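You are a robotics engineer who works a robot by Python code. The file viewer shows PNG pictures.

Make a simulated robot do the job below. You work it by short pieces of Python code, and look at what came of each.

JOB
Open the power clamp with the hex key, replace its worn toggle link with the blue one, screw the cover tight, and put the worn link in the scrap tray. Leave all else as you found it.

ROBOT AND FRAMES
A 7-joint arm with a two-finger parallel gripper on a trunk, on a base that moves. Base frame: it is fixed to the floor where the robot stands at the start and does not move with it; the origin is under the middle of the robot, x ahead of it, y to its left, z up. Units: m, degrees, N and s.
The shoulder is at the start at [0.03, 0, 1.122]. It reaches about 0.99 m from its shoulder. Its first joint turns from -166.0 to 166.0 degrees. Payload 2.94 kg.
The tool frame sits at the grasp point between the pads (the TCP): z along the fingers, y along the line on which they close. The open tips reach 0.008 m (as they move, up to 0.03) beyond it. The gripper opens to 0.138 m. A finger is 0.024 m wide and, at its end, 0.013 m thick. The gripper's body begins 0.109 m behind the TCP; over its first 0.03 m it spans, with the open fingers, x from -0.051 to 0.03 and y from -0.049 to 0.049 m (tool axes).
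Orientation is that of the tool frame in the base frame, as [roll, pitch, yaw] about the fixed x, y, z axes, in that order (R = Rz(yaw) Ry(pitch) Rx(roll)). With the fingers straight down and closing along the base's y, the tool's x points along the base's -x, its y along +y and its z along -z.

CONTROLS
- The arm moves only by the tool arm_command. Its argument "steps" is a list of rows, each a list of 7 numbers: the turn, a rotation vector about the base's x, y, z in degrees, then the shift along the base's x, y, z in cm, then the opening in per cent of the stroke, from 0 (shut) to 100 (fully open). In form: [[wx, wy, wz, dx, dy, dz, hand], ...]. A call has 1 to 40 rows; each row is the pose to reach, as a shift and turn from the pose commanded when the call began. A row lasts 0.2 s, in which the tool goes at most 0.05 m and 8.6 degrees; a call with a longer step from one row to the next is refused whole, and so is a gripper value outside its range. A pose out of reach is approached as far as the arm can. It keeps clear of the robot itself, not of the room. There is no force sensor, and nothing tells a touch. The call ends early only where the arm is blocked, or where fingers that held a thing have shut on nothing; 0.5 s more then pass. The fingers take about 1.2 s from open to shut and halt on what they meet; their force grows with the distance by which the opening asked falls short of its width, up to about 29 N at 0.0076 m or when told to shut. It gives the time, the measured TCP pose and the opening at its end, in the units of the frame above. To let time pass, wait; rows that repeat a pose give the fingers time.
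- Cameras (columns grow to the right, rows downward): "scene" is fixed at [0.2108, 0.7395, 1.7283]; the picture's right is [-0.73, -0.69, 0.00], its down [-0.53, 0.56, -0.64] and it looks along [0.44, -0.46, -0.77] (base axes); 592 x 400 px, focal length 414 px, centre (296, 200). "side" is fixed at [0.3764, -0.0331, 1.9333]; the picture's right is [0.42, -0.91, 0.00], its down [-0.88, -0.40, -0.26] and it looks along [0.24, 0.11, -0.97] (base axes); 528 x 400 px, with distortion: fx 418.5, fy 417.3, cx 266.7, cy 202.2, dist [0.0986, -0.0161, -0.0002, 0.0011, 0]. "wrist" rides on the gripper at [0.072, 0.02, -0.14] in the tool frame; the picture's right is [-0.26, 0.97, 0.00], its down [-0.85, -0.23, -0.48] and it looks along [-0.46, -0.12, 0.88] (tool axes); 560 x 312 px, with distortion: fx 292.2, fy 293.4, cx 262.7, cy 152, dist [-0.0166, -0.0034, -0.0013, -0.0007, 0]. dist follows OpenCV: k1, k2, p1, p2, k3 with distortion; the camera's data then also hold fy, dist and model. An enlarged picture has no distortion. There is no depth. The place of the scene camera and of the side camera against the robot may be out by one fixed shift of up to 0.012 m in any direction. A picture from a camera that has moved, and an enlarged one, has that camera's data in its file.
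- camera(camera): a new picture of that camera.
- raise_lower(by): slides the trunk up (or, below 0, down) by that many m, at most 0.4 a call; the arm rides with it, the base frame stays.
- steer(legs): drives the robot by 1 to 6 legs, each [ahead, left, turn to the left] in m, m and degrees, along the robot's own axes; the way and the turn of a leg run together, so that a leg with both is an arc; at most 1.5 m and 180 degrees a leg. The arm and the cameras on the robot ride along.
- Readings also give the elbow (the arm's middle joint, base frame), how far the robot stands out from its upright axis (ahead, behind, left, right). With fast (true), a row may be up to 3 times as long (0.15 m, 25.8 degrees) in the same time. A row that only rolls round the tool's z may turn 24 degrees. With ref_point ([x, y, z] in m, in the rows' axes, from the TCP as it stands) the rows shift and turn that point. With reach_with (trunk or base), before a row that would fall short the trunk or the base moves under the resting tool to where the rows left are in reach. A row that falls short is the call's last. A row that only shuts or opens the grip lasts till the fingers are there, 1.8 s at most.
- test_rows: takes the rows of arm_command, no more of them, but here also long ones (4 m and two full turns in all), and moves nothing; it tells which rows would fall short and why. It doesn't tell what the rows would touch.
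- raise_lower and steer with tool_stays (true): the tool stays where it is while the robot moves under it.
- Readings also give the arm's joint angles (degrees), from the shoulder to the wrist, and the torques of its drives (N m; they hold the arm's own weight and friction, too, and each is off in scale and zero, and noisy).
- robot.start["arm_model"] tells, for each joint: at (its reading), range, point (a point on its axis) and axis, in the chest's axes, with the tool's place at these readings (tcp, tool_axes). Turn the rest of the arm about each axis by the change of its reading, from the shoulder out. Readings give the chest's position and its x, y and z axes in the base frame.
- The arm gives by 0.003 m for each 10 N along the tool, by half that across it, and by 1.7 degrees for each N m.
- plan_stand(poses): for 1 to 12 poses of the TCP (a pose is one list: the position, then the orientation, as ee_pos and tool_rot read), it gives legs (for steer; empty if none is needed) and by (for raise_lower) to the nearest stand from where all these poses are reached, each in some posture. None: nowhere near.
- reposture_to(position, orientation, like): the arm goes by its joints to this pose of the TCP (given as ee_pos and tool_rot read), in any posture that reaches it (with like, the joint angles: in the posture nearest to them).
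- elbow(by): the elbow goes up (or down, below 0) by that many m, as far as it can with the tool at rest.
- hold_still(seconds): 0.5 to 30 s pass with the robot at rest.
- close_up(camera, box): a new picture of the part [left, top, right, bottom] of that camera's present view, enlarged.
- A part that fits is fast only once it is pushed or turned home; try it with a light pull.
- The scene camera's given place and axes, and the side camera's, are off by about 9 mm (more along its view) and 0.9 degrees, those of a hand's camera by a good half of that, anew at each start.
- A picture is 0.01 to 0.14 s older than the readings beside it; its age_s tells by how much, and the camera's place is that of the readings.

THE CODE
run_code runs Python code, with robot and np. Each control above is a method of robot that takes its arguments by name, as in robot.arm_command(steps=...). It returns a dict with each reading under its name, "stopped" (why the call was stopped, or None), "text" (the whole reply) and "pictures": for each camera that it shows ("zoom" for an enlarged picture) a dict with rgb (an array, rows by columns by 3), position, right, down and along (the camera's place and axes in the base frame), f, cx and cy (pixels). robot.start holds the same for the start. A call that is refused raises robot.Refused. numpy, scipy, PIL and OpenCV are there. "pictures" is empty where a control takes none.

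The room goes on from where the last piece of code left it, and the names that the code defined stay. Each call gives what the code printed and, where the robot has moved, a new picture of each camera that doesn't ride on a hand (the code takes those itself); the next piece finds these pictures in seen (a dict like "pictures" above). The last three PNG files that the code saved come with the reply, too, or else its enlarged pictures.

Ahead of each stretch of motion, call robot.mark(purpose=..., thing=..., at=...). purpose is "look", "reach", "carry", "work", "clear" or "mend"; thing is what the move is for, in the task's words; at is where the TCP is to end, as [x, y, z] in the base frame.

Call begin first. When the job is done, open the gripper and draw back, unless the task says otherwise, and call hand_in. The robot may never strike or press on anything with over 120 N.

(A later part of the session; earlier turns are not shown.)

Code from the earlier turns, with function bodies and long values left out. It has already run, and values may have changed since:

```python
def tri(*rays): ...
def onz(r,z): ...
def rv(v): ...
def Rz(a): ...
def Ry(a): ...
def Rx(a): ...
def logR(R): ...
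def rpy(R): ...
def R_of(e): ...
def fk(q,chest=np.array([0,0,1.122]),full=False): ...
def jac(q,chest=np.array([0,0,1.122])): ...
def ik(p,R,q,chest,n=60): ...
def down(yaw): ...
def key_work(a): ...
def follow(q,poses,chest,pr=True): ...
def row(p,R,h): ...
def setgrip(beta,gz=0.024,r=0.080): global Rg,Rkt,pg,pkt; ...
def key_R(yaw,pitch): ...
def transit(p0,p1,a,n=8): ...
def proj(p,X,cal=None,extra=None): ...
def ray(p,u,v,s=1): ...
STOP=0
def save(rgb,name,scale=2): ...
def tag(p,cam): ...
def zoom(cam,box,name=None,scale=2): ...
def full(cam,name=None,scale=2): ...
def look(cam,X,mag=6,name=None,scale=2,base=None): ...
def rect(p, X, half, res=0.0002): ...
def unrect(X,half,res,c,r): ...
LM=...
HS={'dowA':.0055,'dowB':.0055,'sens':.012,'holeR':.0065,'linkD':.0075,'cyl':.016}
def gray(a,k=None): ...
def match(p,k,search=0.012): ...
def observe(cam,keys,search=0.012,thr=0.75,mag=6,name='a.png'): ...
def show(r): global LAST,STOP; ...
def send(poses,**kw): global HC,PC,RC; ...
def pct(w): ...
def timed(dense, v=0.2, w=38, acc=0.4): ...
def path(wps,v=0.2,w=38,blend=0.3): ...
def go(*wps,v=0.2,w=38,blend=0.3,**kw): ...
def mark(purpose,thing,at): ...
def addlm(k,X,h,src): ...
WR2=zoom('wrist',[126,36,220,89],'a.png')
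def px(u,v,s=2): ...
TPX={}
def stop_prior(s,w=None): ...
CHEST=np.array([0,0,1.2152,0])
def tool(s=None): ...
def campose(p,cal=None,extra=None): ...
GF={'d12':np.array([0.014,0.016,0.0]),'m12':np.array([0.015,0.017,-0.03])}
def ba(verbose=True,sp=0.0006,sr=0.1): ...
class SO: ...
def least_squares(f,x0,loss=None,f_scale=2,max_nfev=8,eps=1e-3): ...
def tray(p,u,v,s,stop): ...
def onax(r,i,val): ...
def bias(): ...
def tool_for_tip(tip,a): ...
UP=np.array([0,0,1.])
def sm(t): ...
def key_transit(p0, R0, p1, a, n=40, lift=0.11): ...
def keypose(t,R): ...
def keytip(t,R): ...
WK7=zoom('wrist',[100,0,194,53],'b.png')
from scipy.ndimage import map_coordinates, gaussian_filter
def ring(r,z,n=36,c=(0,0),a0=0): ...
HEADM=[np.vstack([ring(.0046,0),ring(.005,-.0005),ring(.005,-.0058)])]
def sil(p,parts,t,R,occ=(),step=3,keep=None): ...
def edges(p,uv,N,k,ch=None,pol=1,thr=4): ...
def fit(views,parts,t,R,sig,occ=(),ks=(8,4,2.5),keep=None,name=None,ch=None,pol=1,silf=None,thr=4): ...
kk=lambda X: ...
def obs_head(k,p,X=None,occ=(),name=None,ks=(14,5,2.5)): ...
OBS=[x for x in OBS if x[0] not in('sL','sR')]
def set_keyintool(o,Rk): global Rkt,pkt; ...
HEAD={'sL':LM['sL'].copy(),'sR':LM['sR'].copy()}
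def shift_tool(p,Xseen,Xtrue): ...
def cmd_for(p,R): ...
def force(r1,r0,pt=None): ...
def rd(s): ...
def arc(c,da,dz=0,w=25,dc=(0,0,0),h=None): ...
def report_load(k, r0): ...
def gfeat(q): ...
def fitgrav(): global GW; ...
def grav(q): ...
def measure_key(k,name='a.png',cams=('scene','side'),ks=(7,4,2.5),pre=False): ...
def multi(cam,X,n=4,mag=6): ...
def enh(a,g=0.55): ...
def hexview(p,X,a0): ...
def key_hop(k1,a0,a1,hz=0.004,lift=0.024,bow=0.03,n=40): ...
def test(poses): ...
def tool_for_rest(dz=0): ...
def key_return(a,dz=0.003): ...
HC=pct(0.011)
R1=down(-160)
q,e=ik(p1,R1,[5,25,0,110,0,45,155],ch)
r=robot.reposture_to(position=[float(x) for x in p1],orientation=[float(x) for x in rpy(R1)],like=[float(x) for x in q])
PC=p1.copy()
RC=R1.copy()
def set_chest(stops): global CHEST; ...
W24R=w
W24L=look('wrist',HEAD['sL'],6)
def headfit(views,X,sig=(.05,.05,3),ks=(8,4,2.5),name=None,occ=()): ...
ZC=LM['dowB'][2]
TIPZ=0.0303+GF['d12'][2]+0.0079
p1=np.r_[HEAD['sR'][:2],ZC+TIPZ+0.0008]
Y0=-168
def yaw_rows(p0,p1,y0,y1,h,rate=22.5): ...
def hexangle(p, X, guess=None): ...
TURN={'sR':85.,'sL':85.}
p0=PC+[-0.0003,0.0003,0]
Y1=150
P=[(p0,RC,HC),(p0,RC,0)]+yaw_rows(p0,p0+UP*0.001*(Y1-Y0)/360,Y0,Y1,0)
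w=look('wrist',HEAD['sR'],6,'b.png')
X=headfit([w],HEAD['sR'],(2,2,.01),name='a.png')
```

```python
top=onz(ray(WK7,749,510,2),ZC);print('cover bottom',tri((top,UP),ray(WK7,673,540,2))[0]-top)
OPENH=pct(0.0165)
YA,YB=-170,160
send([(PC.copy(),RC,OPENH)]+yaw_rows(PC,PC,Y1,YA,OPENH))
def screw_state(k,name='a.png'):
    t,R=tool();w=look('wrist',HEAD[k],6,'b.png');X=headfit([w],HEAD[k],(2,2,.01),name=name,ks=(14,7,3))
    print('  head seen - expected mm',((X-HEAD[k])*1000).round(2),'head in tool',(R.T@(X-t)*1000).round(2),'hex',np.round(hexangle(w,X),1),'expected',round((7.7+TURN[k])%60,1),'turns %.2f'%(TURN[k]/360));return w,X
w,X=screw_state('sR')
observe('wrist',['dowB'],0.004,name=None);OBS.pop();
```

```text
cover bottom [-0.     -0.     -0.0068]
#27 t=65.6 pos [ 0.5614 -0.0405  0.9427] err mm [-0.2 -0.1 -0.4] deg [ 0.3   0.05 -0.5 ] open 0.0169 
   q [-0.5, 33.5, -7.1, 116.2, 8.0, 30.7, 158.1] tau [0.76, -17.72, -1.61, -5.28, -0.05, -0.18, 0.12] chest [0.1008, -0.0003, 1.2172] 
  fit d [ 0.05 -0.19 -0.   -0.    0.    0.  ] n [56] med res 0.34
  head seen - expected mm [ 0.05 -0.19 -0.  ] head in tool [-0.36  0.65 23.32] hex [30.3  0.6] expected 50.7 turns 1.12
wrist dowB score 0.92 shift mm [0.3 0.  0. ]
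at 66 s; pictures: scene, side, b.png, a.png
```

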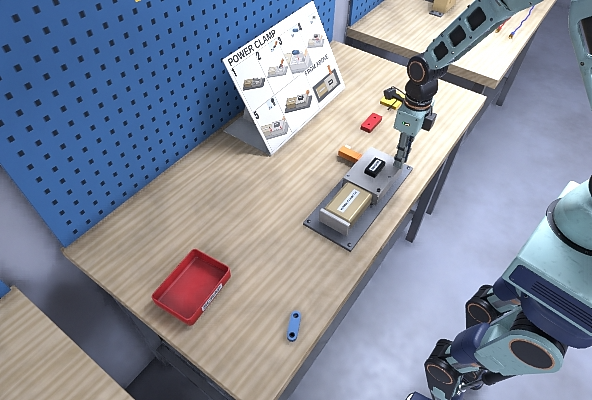

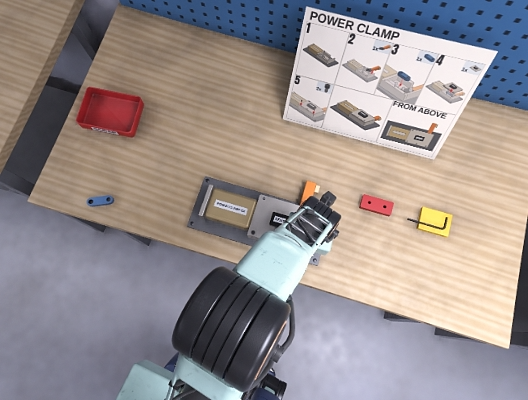

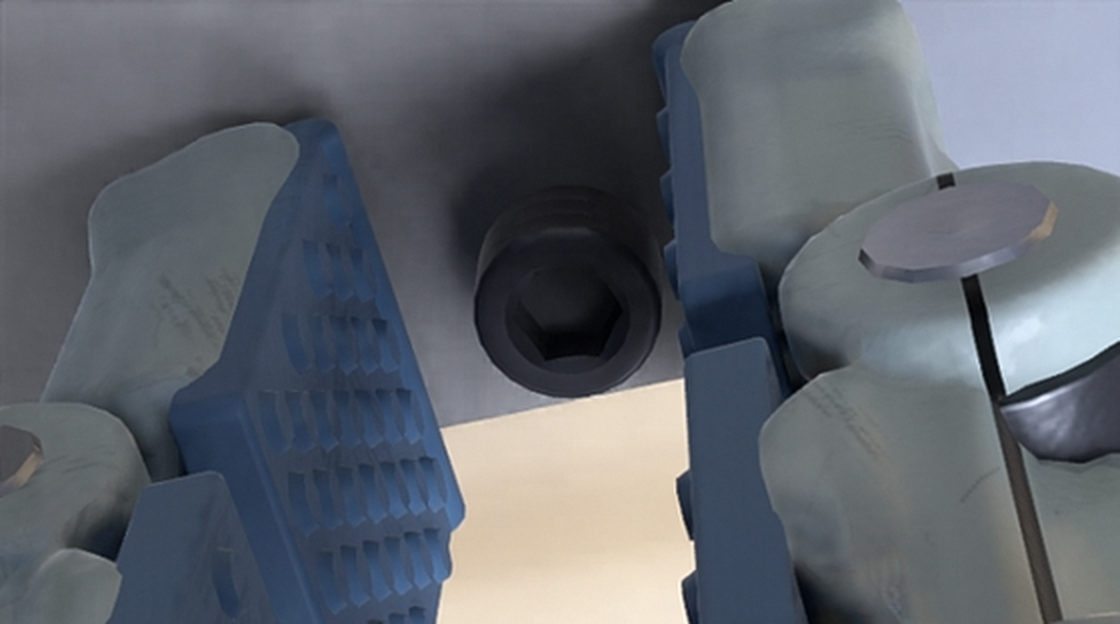

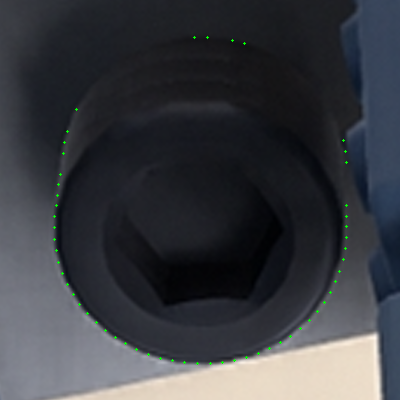

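```python
def locate(keys,mag=6):
    # refine this stop's hand pose from landmarks in the wrist camera
    tool();b=full('wrist');ob=[]
    for k in keys:
        p=look('wrist',LM[k],mag if HS[k]<0.01 else 4,base=b)
        if p is None:continue
        X,sc=match(p,k,0.004)
        if sc>0.85:ob.append((k,p,proj(p,X)))
    def f(x):
        TPX[STOP]=x*[1e-3,1e-3,1e-3,1,1,1]
        return np.concatenate([(proj(p,LM[k])-uv)/p['f']*np.linalg.norm(LM[k]-p['position'])/0.0001 for k,p,uv in ob]+[x/[.6,.6,.5,.08,.08,.08]])
    so=least_squares(f,np.zeros(6));print('  located by',[o[0] for o in ob],so.x.round(2))
Rc=Rz(7.7)
def edge_offset(p,A,B,k=12):
    P=A+(B-A)*np.linspace(0,1,15)[:,None];uv=proj(p,P);e=uv[-1]-uv[0];n=np.array([e[1],-e[0]])/np.linalg.norm(e)
    q,ok=edges(p,uv,np.tile(n,(15,1)),k,pol=0);return np.array([onz(ray(p,*x),A[2]) for x in q[ok]])
def head_height(w,k):
    c=np.r_[LM[k][:2],ZC];E=np.vstack([edge_offset(w,c+Rc@[-0.0085,s*0.0045,0],c+Rc@[-0.0085,s*0.0065,0]) for s in (1,-1)])
    ex=np.median((E-c)@Rc[:,0]);X=headfit([w],HEAD[k],(2,2,.01),ks=(14,7,3));o,_=campose(w);d=(X-o)/(X-o)[2]
    return ex,X[2]-ZC-((X-c)@Rc[:,0]-(ex+0.0085))/(d@Rc[:,0])
print(head_height(W24R,'sR'),head_height(w,'sR'))
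```

```text
fit d [ 0.21  0.21 -0.    0.    0.   -0.  ] n [70] med res 0.35
  fit d [ 0.05 -0.19 -0.   -0.    0.    0.  ] n [56] med res 0.34
(np.float64(-0.008134631547088341), np.float64(0.007341473063446507)) (np.float64(-0.008012745946551084), np.float64(0.008013367714076474))
at 66 s; pictures: none, as the robot has not moved
```

```python
TURN['sR']-=20
def sethead(k): HEAD[k]=LM[k]+UP*0.001*TURN[k]/360
sethead('sR')
BXY=np.array([-0.0004,0.0,0])
def gripz(k): return max(ZC+TIPZ+0.0010,HEAD[k][2]+0.0195)
def out_stroke(k,pull=0.002):
    p0=np.r_[HEAD[k][:2],gripz(k)]+BXY
    P=yaw_rows(p0,p0+UP*0.001*(YB-YA)/360,YA,YB,0)
    P[-2]=(P[-2][0]+UP*pull*0.45,)+P[-2][1:];P[-1]=(P[-1][0]+UP*pull*0.9,)+P[-1][1:]
    send(([(p0,RC,HC)] if np.linalg.norm(p0-PC)>2e-4 else [])+[(p0 if np.linalg.norm(p0-PC)>2e-4 else PC.copy(),RC,0)]+P)
    TURN[k]+=YB-YA;sethead(k);b,_=bias();print('  z lag mm %.2f'%(b[2]*1000),'turns %.2f'%(TURN[k]/360))
    return b[2]
def wind_back(k):
    p1=np.r_[HEAD[k][:2],gripz(k)]+BXY
    send([(PC.copy(),RC,OPENH)]+yaw_rows(PC,p1,YB,YA,OPENH))
    w,X=screw_state(k);h,c=hexangle(w,X);sl=((7.7+TURN[k]-h)+8)%60-8;TURN[k]-=float(sl);sethead(k);print('  slip %.0f'%sl,'height',head_height(w,k)[1]*1000-7.1)
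out_stroke('sR');wind_back('sR')
out_stroke('sR')
look('scene',HEAD['sR']+UP*0.01,6,'c.png');
```

```text
#28 t=70.0 pos [ 0.5615 -0.0398  0.9428] err mm [-0.   0.9 -2.4] deg [-0.32  0.01  0.2 ] open 0.0095 
   q [53.6, 55.5, 63.0, 116.3, -65.3, 54.3, -114.1] tau [0.68, -19.59, 12.22, -5.06, -0.16, -0.1, 0.12] chest [0.1011, -0.0001, 1.2179] 
  z lag mm -2.40 turns 1.98
#29 t=74.0 pos [ 0.5614 -0.0397  0.9425] err mm [-0.1  1.   0.1] deg [ 0.21 -0.06 -0.2 ] open 0.0168 
   q [-0.3, 33.6, -7.0, 116.2, 8.0, 30.8, 157.7] tau [-0.01, -18.28, -2.04, -5.41, 0.06, -0.04, 0.15] chest [0.1009, -0.0002, 1.217] 
  fit d [-0.08  0.68 -0.    0.    0.    0.  ] n [54] med res 0.48
  head seen - expected mm [-0.08  0.68 -0.  ] head in tool [ 0.02 -0.31 21.7 ] hex [55.3  0.6] expected 0.7 turns 1.98
  fit d [-0.08  0.68 -0.    0.    0.    0.  ] n [54] med res 0.49
  slip 5 height 1.8364911597221774
#30 t=78.2 pos [ 0.5615 -0.0399  0.9433] err mm [-0.   0.8 -1.9] deg [-0.19  0.07  0.3 ] open 0.0097 
   q [53.5, 55.1, 62.8, 116.2, -64.6, 54.1, -114.6] tau [0.66, -19.12, 10.92, -5.05, -0.24, -0.02, 0.15] chest [0.1013, -0.0003, 1.2166] 
  z lag mm -1.72 turns 2.88
at 78 s; pictures: scene, side, b.png, a.png, c.png
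```

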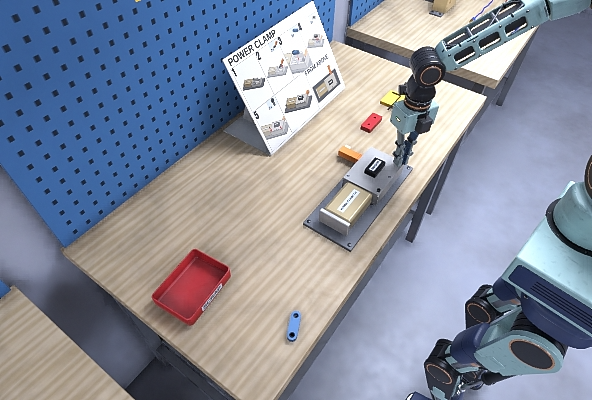

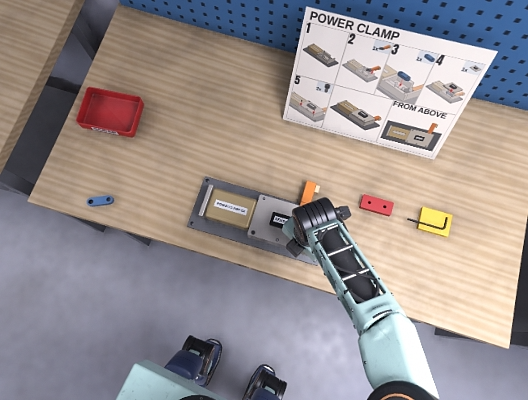

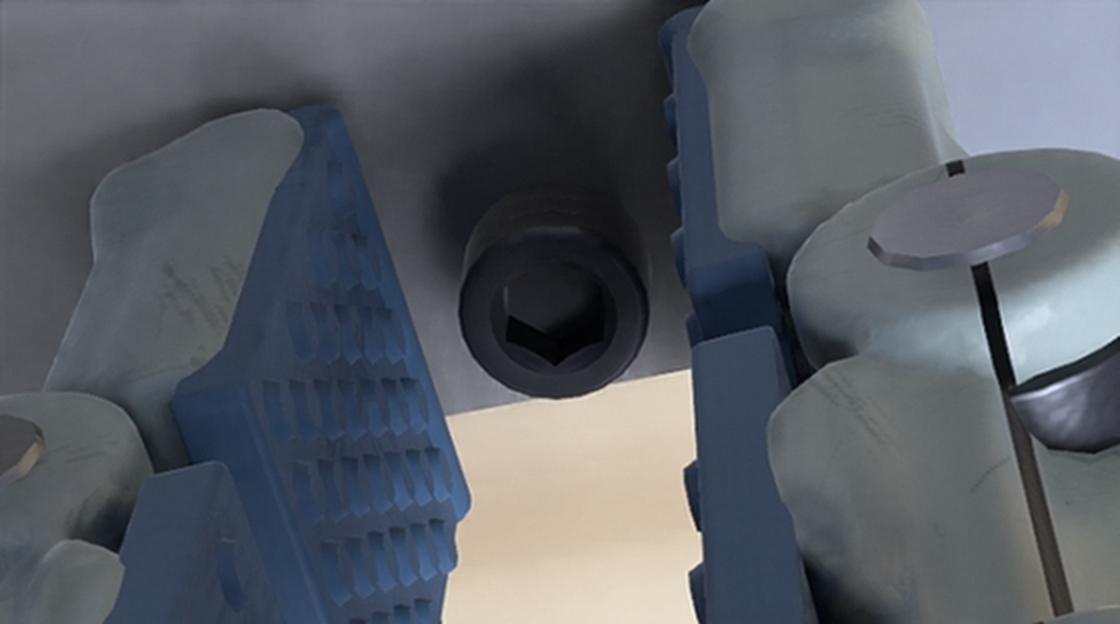

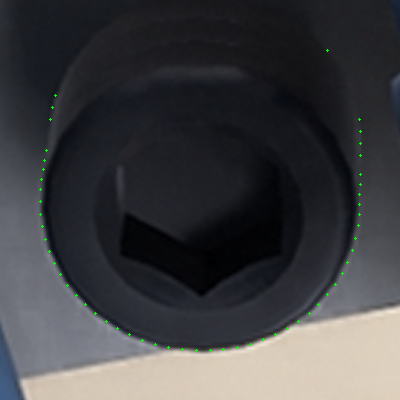

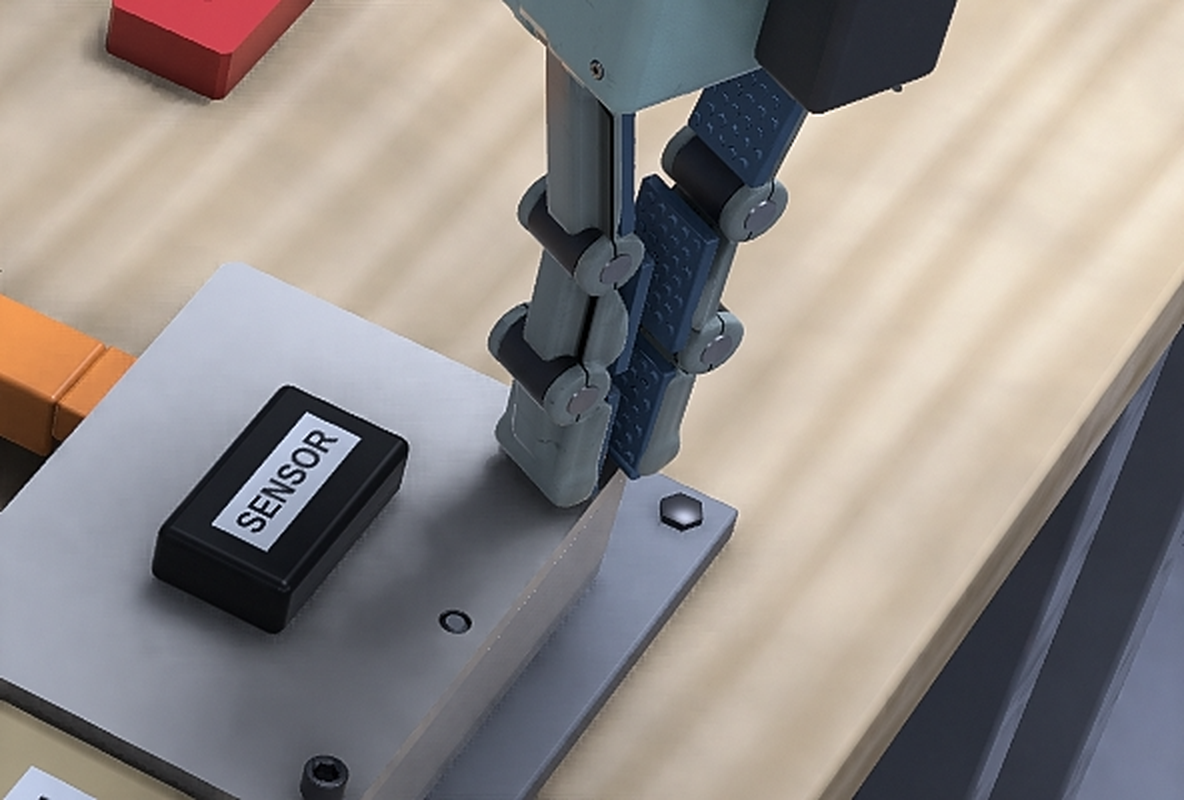

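```python
for i in range(3):
    wind_back('sR')
    if out_stroke('sR')>-0.0009:break
look('scene',HEAD['sR']+UP*0.01,6,'c.png');
```

```text
#31 t=82.2 pos [ 0.5624 -0.0411  0.9437] err mm [ 0.9 -0.4  1.3] deg [ 0.3   0.05 -0.2 ] open 0.0169 
   q [-1.7, 33.8, -8.8, 116.0, 9.9, 31.0, 156.1] tau [-0.03, -19.24, -2.08, -4.89, 0.07, 0.01, 0.15] chest [0.1008, 0.0003, 1.218] 
  fit d [-0.72  0.1  -0.    0.    0.    0.  ] n [65] med res 0.27
  head seen - expected mm [-0.72  0.1  -0.  ] head in tool [-0.93 -0.98 21.49] hex [26.1  0.5] expected 25.3 turns 2.88
  fit d [-0.72  0.1  -0.    0.    0.    0.  ] n [65] med res 0.28
  slip -1 height 2.7059889227076894
#32 t=86.4 pos [ 0.561  -0.0405  0.9443] err mm [-0.5  0.2 -0.9] deg [-0.15  0.16  0.  ] open 0.0096 
   q [53.8, 55.8, 63.4, 116.1, -65.2, 54.7, -114.1] tau [0.82, -19.74, 10.25, -4.14, -0.13, 0.06, 0.13] chest [0.1011, 0.0002, 1.2177] 
  z lag mm -1.12 turns 3.80
#33 t=90.4 pos [ 0.5613 -0.0408  0.9425] err mm [-0.2 -0.1  0.1] deg [ 0.2   0.03 -0.1 ] open 0.0167 
   q [-0.8, 33.6, -7.5, 116.1, 8.5, 30.9, 157.4] tau [0.17, -18.02, -1.66, -5.14, -0.04, -0.06, 0.12] chest [0.1017, -0.0004, 1.217] 
  fit d [-0.12 -0.27 -0.    0.    0.   -0.  ] n [74] med res 0.51
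  head seen - expected mm [-0.12 -0.27 -0.  ] head in tool [-0.53  0.03 20.32] hex [51.4  0.6] expected 56.1 turns 3.80
  fit d [-0.13 -0.26 -0.    0.    0.   -0.  ] n [74] med res 0.54
  slip 5 height 3.5333142545451235
#34 t=94.8 pos [ 0.5623 -0.0409  0.9446] err mm [ 0.8 -0.2 -0.6] deg [-0.01 -0.32  0.1 ] open 0.0098 
   q [54.2, 55.6, 63.6, 116.4, -65.4, 54.4, -114.0] tau [-0.24, -17.63, 10.31, -3.04, 0.55, 0.18, 0.11] chest [0.1022, -0.0005, 1.2168] 
  z lag mm -0.56 turns 4.70
at 95 s; pictures: scene, side, b.png, a.png, c.png
```

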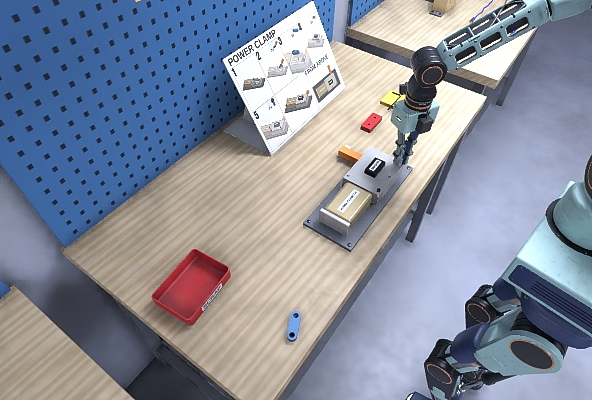

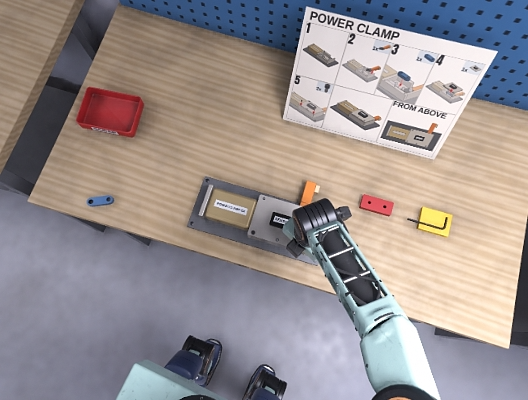

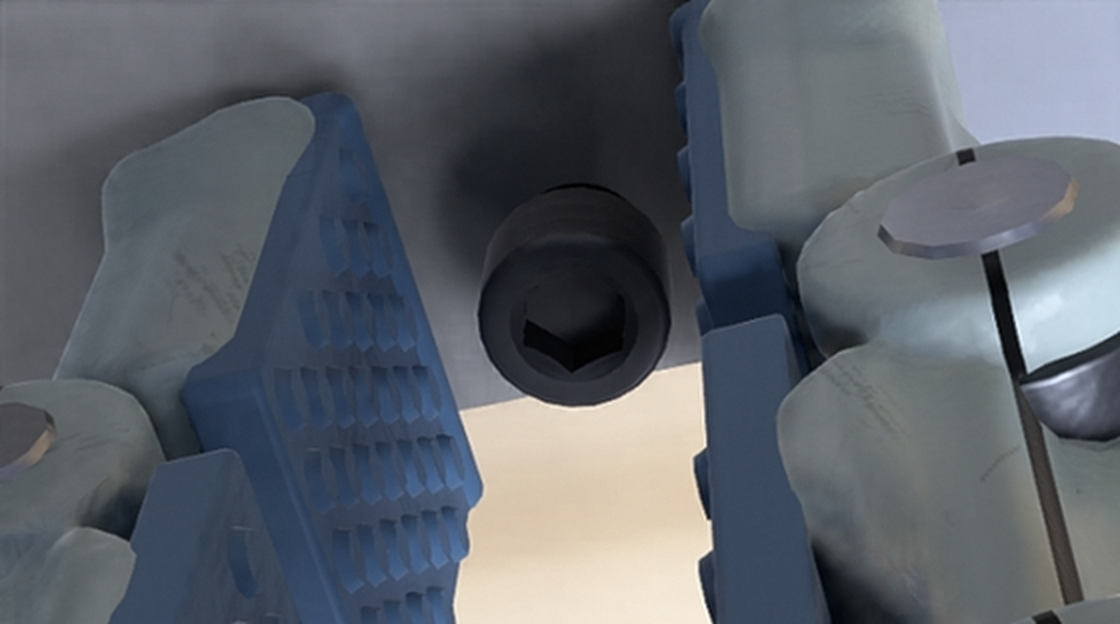

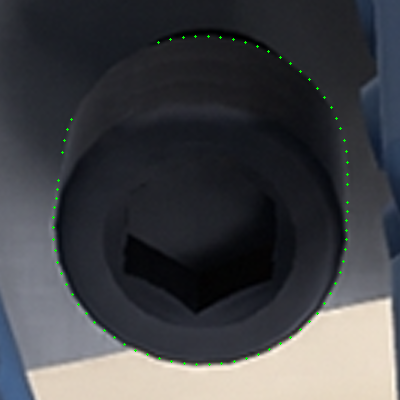

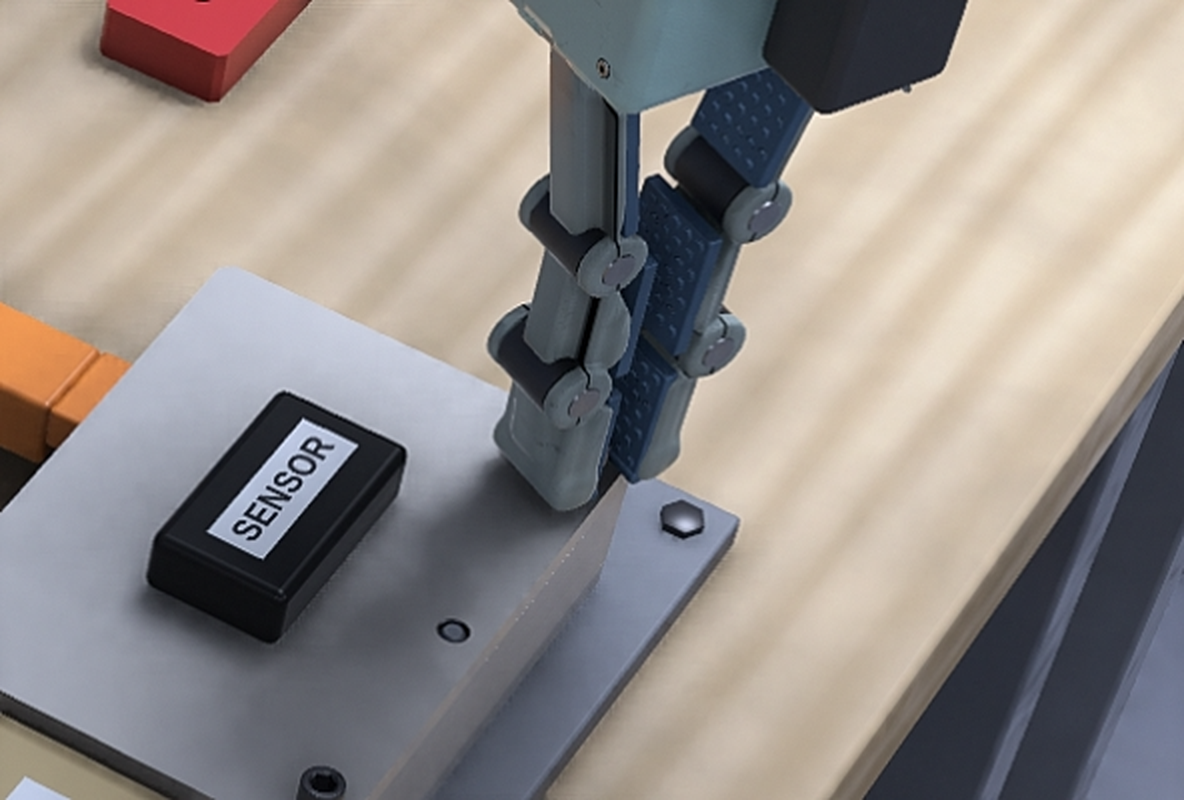

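```python
send([(PC+UP*0.0015,RC,0),(PC+UP*0.003,RC,0)]);print(bias())
look('scene',HEAD['sR']+UP*0.01,6,'c.png');w=look('wrist',HEAD['sR'],6);save(enh(w['rgb']),'b.png')
```

```text
#35 t=95.4 pos [ 0.5624 -0.0409  0.9446] err mm [ 0.9 -0.2 -3.6] deg [-0.07 -0.19  0.  ] open 0.0098 
   q [54.0, 55.5, 63.5, 116.4, -65.2, 54.5, -114.0] tau [0.05, -20.46, 13.06, -3.26, 0.68, 0.31, 0.1] chest [0.1012, -0.0002, 1.217] 
(array([ 0.0009, -0.0003, -0.0036]), array([-0.1409, -0.1216, -0.1197]))
at 95 s; pictures: scene, side, c.png, b.png
```

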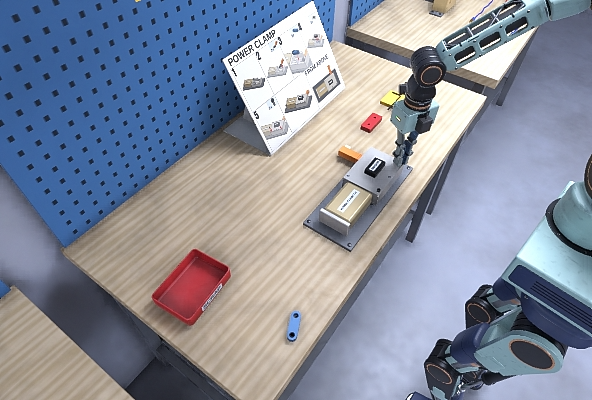

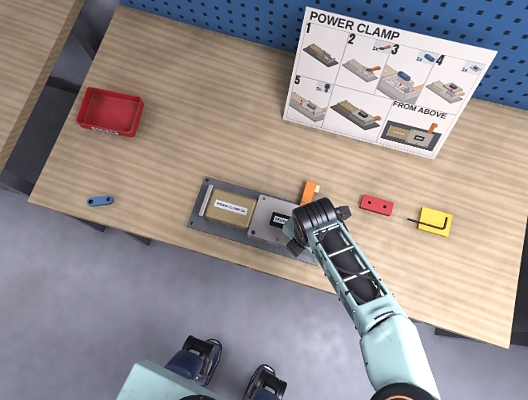

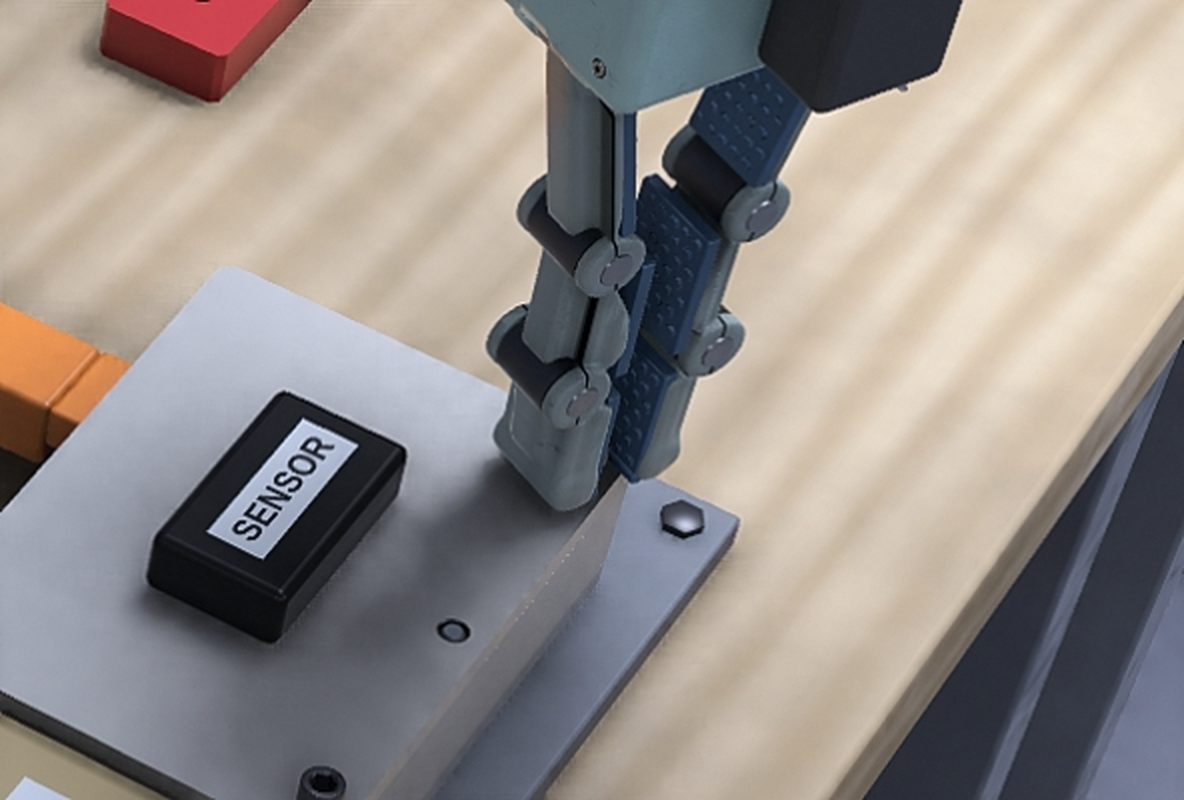

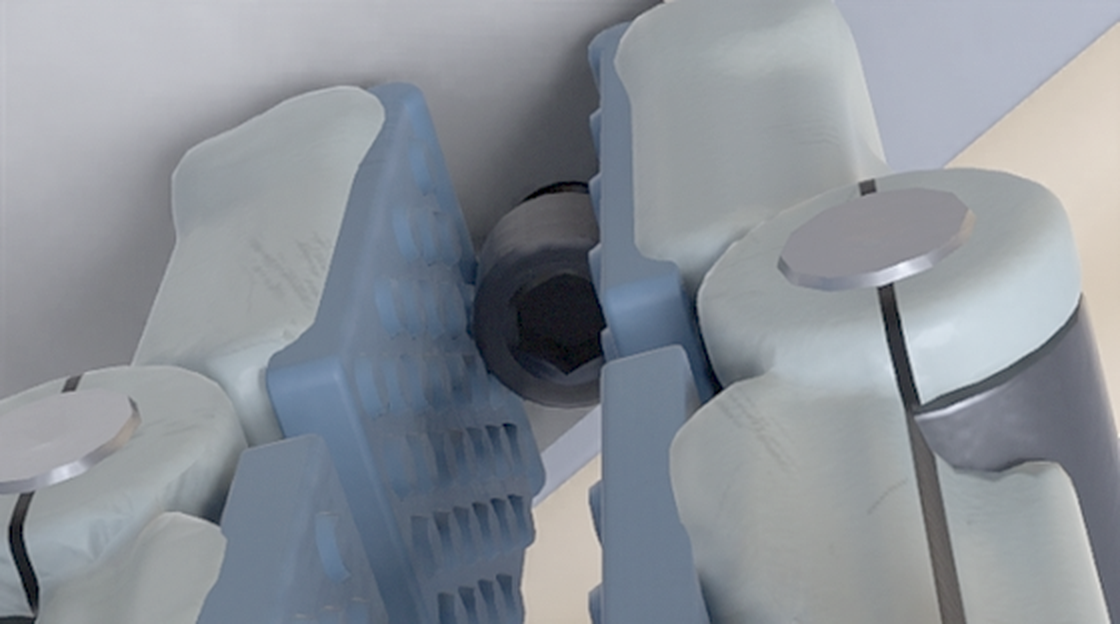

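```python
def wind_back(k,check=True):
    p1=np.r_[HEAD[k][:2],gripz(k)]+BXY;b,_=bias()
    p0=PC+UP*(b[2] if b[2]<-0.0012 else 0)
    send(([(p0,RC,0)] if b[2]<-0.0012 else [])+[(p0,RC,OPENH)]+yaw_rows(p0,p1,YB,YA,OPENH))
    w,X=screw_state(k);h,c=hexangle(w,X);sl=((7.7+TURN[k]-h)+15)%60-15;TURN[k]-=float(sl);sethead(k);print('  slip %.0f'%sl,'height',head_height(w,k)[1]*1000-7.1)
for i in range(3):
    wind_back('sR')
    if out_stroke('sR',0.0036)>-0.0014:break
look('scene',HEAD['sR']+UP*0.01,6,'c.png');w=look('wrist',HEAD['sR'],6);save(enh(w['rgb']),'a.png')
```

```text
#36 t=99.8 pos [ 0.5609 -0.0415  0.9424] err mm [-0.6 -0.8 -0.4] deg [-0.05 -0.31 -0.1 ] open 0.0168 
   q [-1.2, 33.5, -7.9, 116.5, 8.5, 30.2, 157.3] tau [0.55, -18.9, -1.78, -4.94, 0.0, -0.05, 0.1] chest [0.1007, -0.0008, 1.2174] 
  fit d [-0.06 -0.46 -0.    0.    0.    0.  ] n [63] med res 0.47
  head seen - expected mm [-0.06 -0.46 -0.  ] head in tool [-0.01 -0.43 19.39] hex [25.3  0.6] expected 21.4 turns 4.70
  fit d [-0.05 -0.46 -0.    0.    0.   -0.  ] n [63] med res 0.47
  slip -4 height 4.480078817440203
#37 t=104.1 pos [ 0.5629 -0.04    0.9459] err mm [ 1.4  0.7 -1.1] deg [-0.13 -0.06  0.1 ] open 0.0098 
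   q [53.8, 55.0, 63.3, 116.2, -64.5, 54.4, -114.7] tau [0.7, -16.49, 8.95, -3.54, 0.12, -0.17, 0.18] chest [0.1009, -0.0013, 1.2167] 
  z lag mm -0.57 turns 5.63
at 104 s; pictures: scene, side, b.png, c.png, a.png
```

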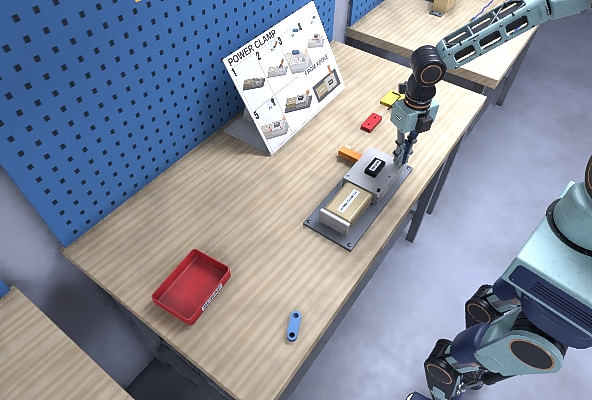

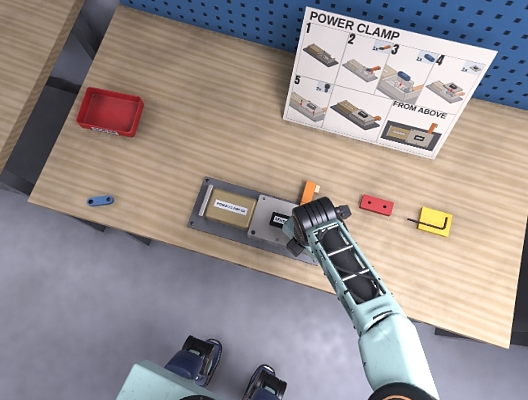

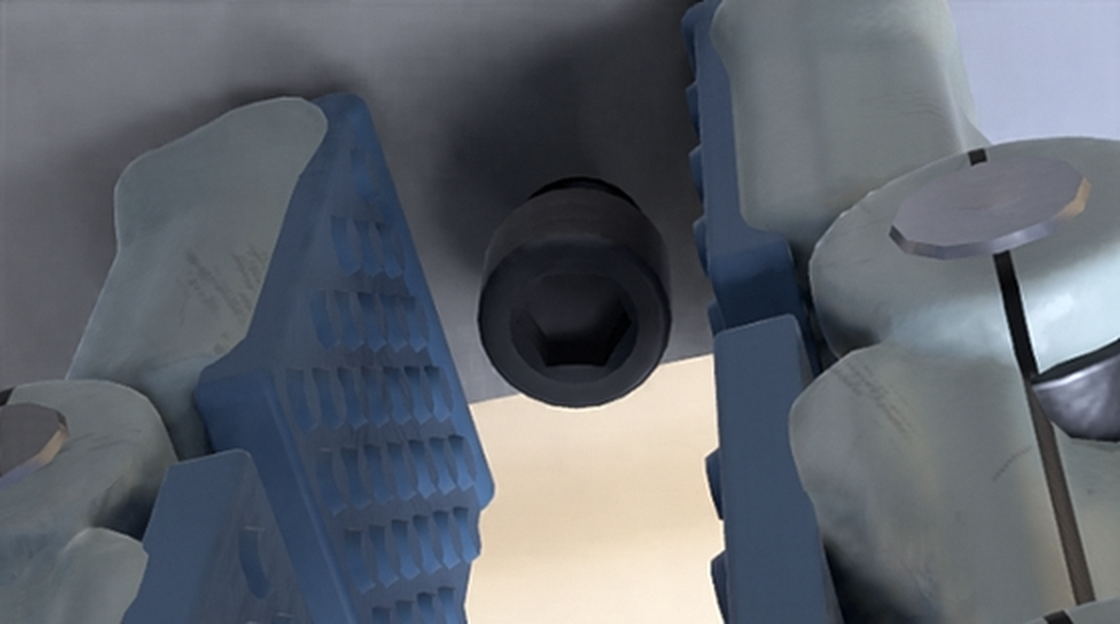

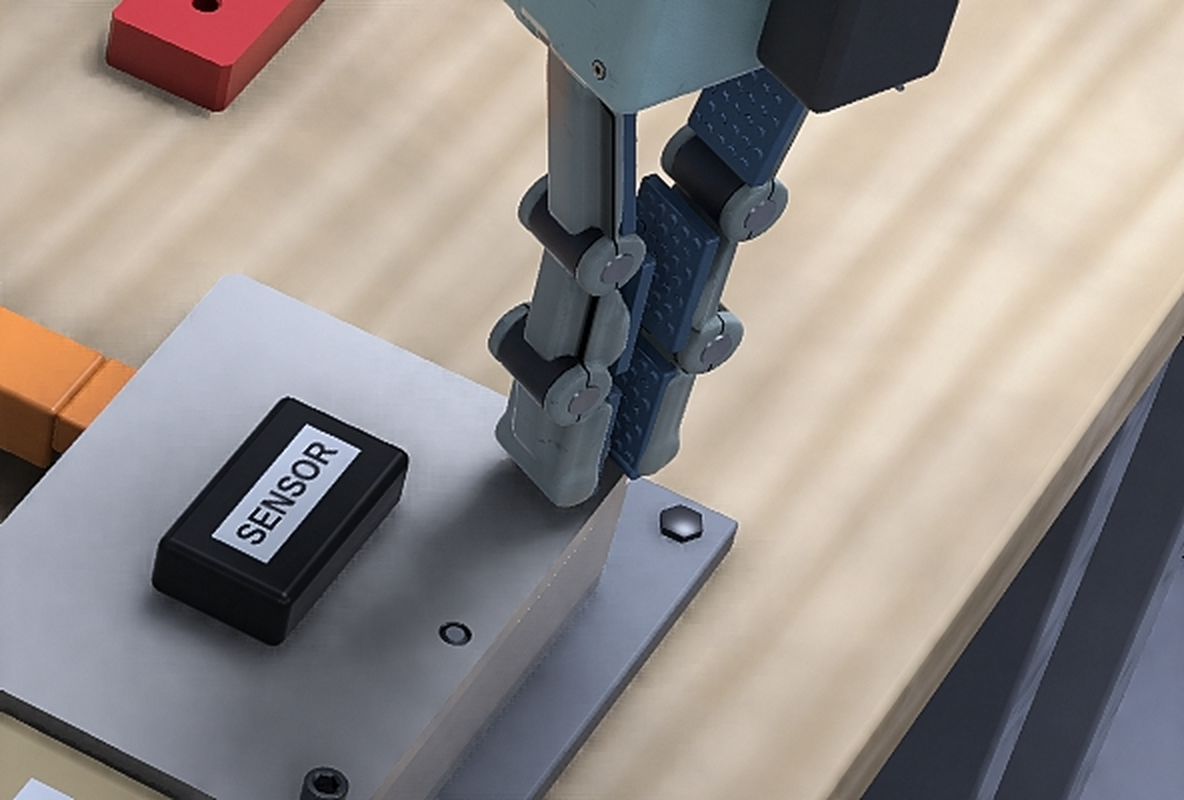

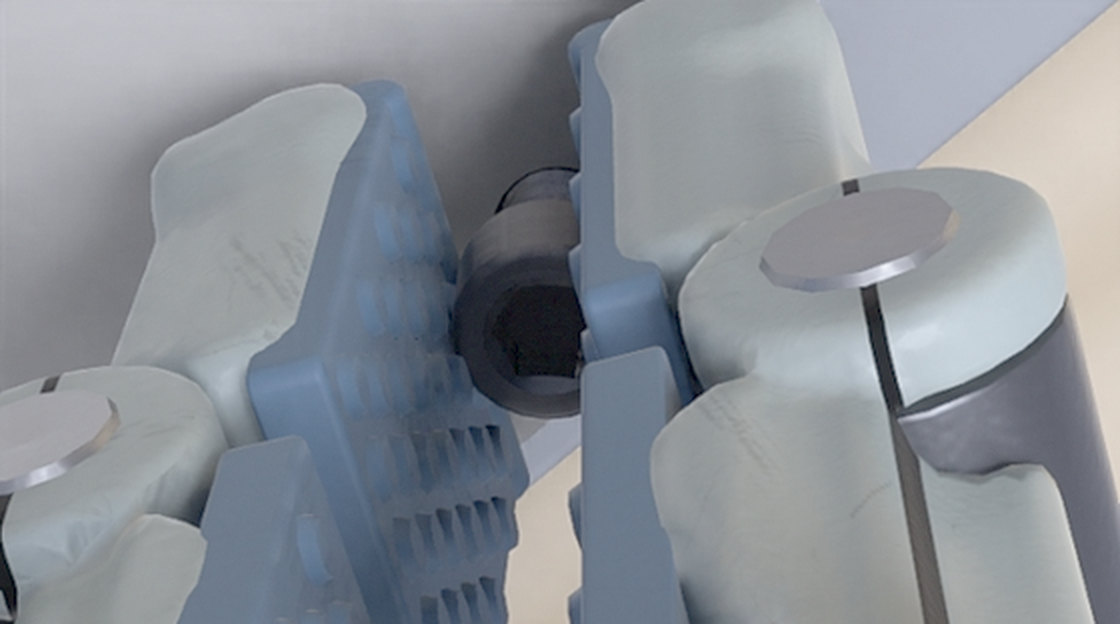

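```python
def hop(p1,y1,h=None,up0=0.012,up1=0.012,top=None,v=0.16,w=40,y0=None,R1=None,acc=0.5):
    y0=YAW() if y0 is None else y0;h=HC if h is None else h
    a,b=PC+UP*up0,np.array(p1)+UP*up1;top=max(a[2],b[2])+0.02 if top is None else top
    c=[a,np.r_[a[:2],top+(top-a[2])/3],np.r_[b[:2],top+(top-b[2])/3],b]
    D=[(PC.copy(),RC.copy(),HC),(a,RC.copy(),HC)];e0=logR(RC@down(y0).T);e1=np.zeros(3) if R1 is None else logR(R1@down(y1).T)
    for t in np.linspace(0,1,41)[1:]:
        D.append(((1-t)**3*c[0]+3*t*(1-t)**2*c[1]+3*t*t*(1-t)*c[2]+t**3*c[3],rv(e0*(1-t)+e1*t)@down(y0+(y1-y0)*sm(t)),HC+(h-HC)*min(1,t*1.5)))
    D.append((np.array(p1,float),D[-1][1],h));return timed(D,v,w,acc)
def YAW(): return float(np.degrees(np.arctan2(-RC[1,0],-RC[0,0])))
STIP=0.037
p1=LM['holeR']+UP*(STIP+0.005)
P=hop(p1,120,top=0.975,acc=0.7)
if test(P):
    mark('carry','right screw to holder',LM['holeR']+UP*(STIP-0.008));send(P)
    print(bias())
    Cx=look('scene',LM['holeR']+UP*0.01,6,'c.png');Wx=look('wrist',LM['holeR']+UP*0.005,6,'b.png');Sx=look('side',LM['sR'],6,'a.png')
```

```text
every row is in reach
#38 t=107.2 pos [ 0.7545 -0.1956  0.9181] err mm [-1.  -1.2  0.6] deg [0.04 0.14 0.1 ] open 0.0098 
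   q [39.6, 74.8, 53.4, 57.4, -55.6, 70.0, -113.6] tau [-0.18, -26.83, 7.53, -4.68, 0.02, -0.06, 0.23] chest [0.1005, 0.0001, 1.2194] 
(array([-0.0003, -0.0007,  0.0005]), array([-0.0287,  0.1331,  0.0281]))
at 107 s; pictures: scene, side, c.png, b.png, a.png
```

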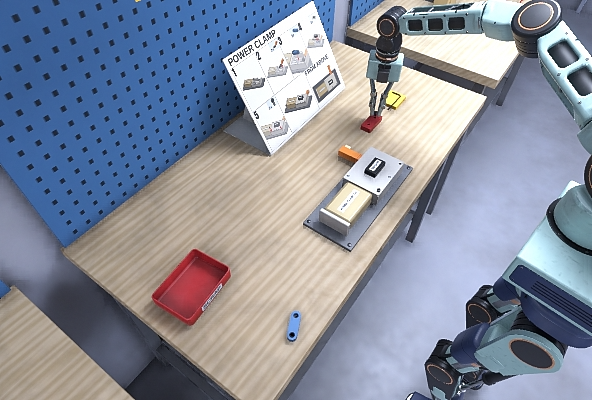

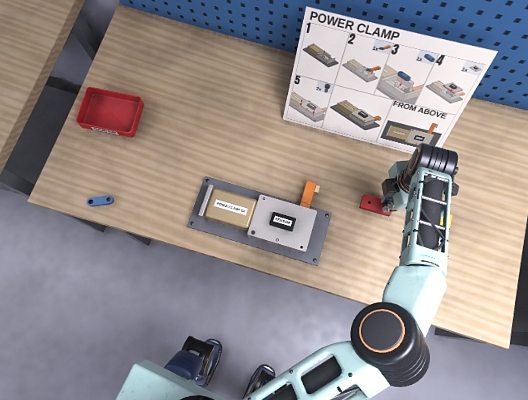

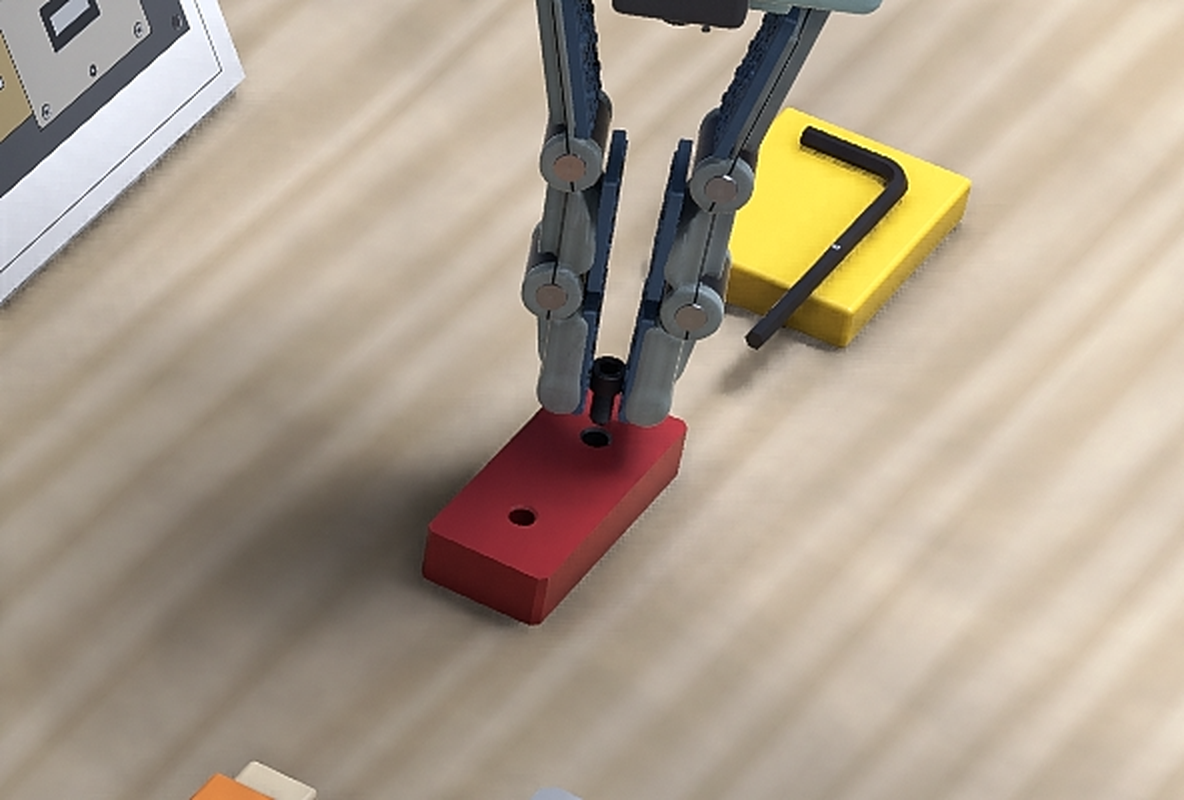

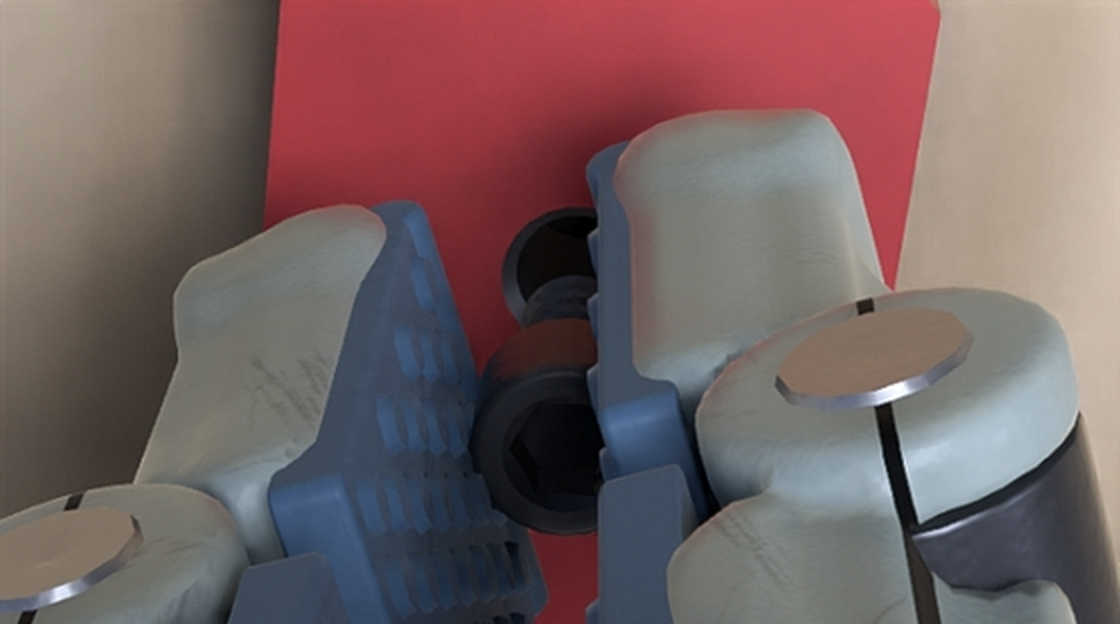

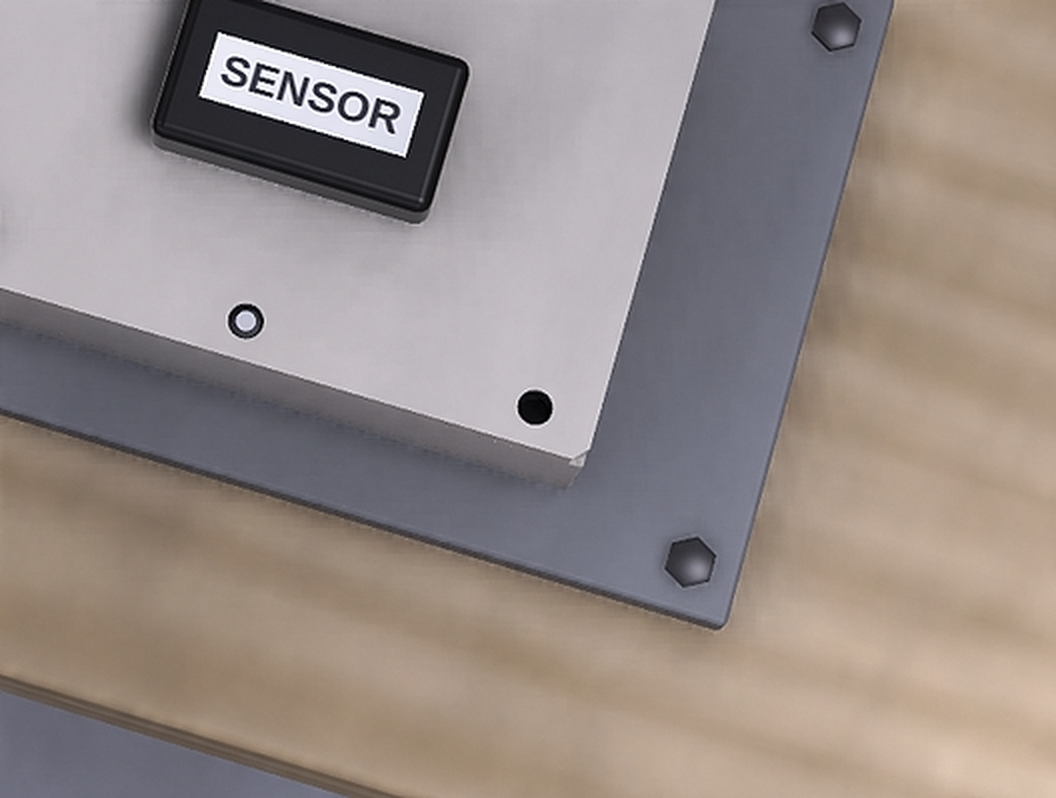

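```python
def box(x,y,z): return np.array([[a,b,c] for a in x for b in y for c in z],float)
SCREWM=[HEADM[0],np.vstack([ring(.0029,-.006),ring(.0029,-.0172),ring(.0022,-.018)])]
def fingocc(o):
    t,R=tool();return [t+box((-.0125,.0125),(o/2-0.001,o/2+.02),(-.05,.028))@R.T]
def screw_in_hand(holeX,rh,name='a.png',cams=('scene',),ch=None):
    t,R=tool();X=t+R[:,2]*0.019
    w=look('wrist',X+R[:,2]*0.012,6);save(enh(w['rgb']),'b.png');vs=[look(c,X,6) for c in cams]
    occ=fingocc(0.0098)
    hh,_=fit([w],[ring(rh,0,60)],holeX,np.eye(3),[3,3,.01,.01,.01,.01],occ=occ+[X+SCREWM[0],X+SCREWM[1]],ks=(12,6,3),ch=ch,thr=2,name='c.png');shift_tool(w,hh,holeX)
    t,R=tool();X=t+R[:,2]*0.019
    def silf(p,parts,tt,RR,occ=(),keep=None):
        oc=fingocc(0.0098) if p['cam']=='wrist' else []
        A=sil(p,parts[:1],tt,RR,occ=oc+[tt+parts[1]@RR.T]);B=sil(p,parts[1:],tt,RR,occ=oc+[tt+parts[0]@RR.T]+([holeX+ring(rh,0)] if p['cam']=='wrist' else []))
        return np.vstack([A[0],B[0]]),np.vstack([A[1],B[1]])
    X,Rs=fit([w]+vs,SCREWM,X,np.eye(3),[1,1,1,.5,.5,.01],ks=(10,5,3),silf=silf,name=name,ch=lambda a:a.max(-1),thr=1.5)
    tip=X-Rs[:,2]*0.018;print('tip-hole mm',((tip-holeX)*1000).round(2),'head in tool',(R.T@(X-t)*1000).round(2),'tilt',logR(Rs).round(1));return tip-holeX
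e=screw_in_hand(LM['holeR'],0.0041,ch=lambda a:a[...,0])
```

```text
fit d [-0.38 -0.22  0.    0.   -0.    0.  ] n [19] med res 0.15
  fit d [-0.34  0.66  0.05 -3.09  0.03 -0.  ] n [31, 56] med res 0.25
tip-hole mm [-0.32 -0.82  5.63] head in tool [-0.74 -0.04 18.96] tilt [-3.1  0.  -0. ]
at 107 s; pictures: b.png, c.png, a.png
```

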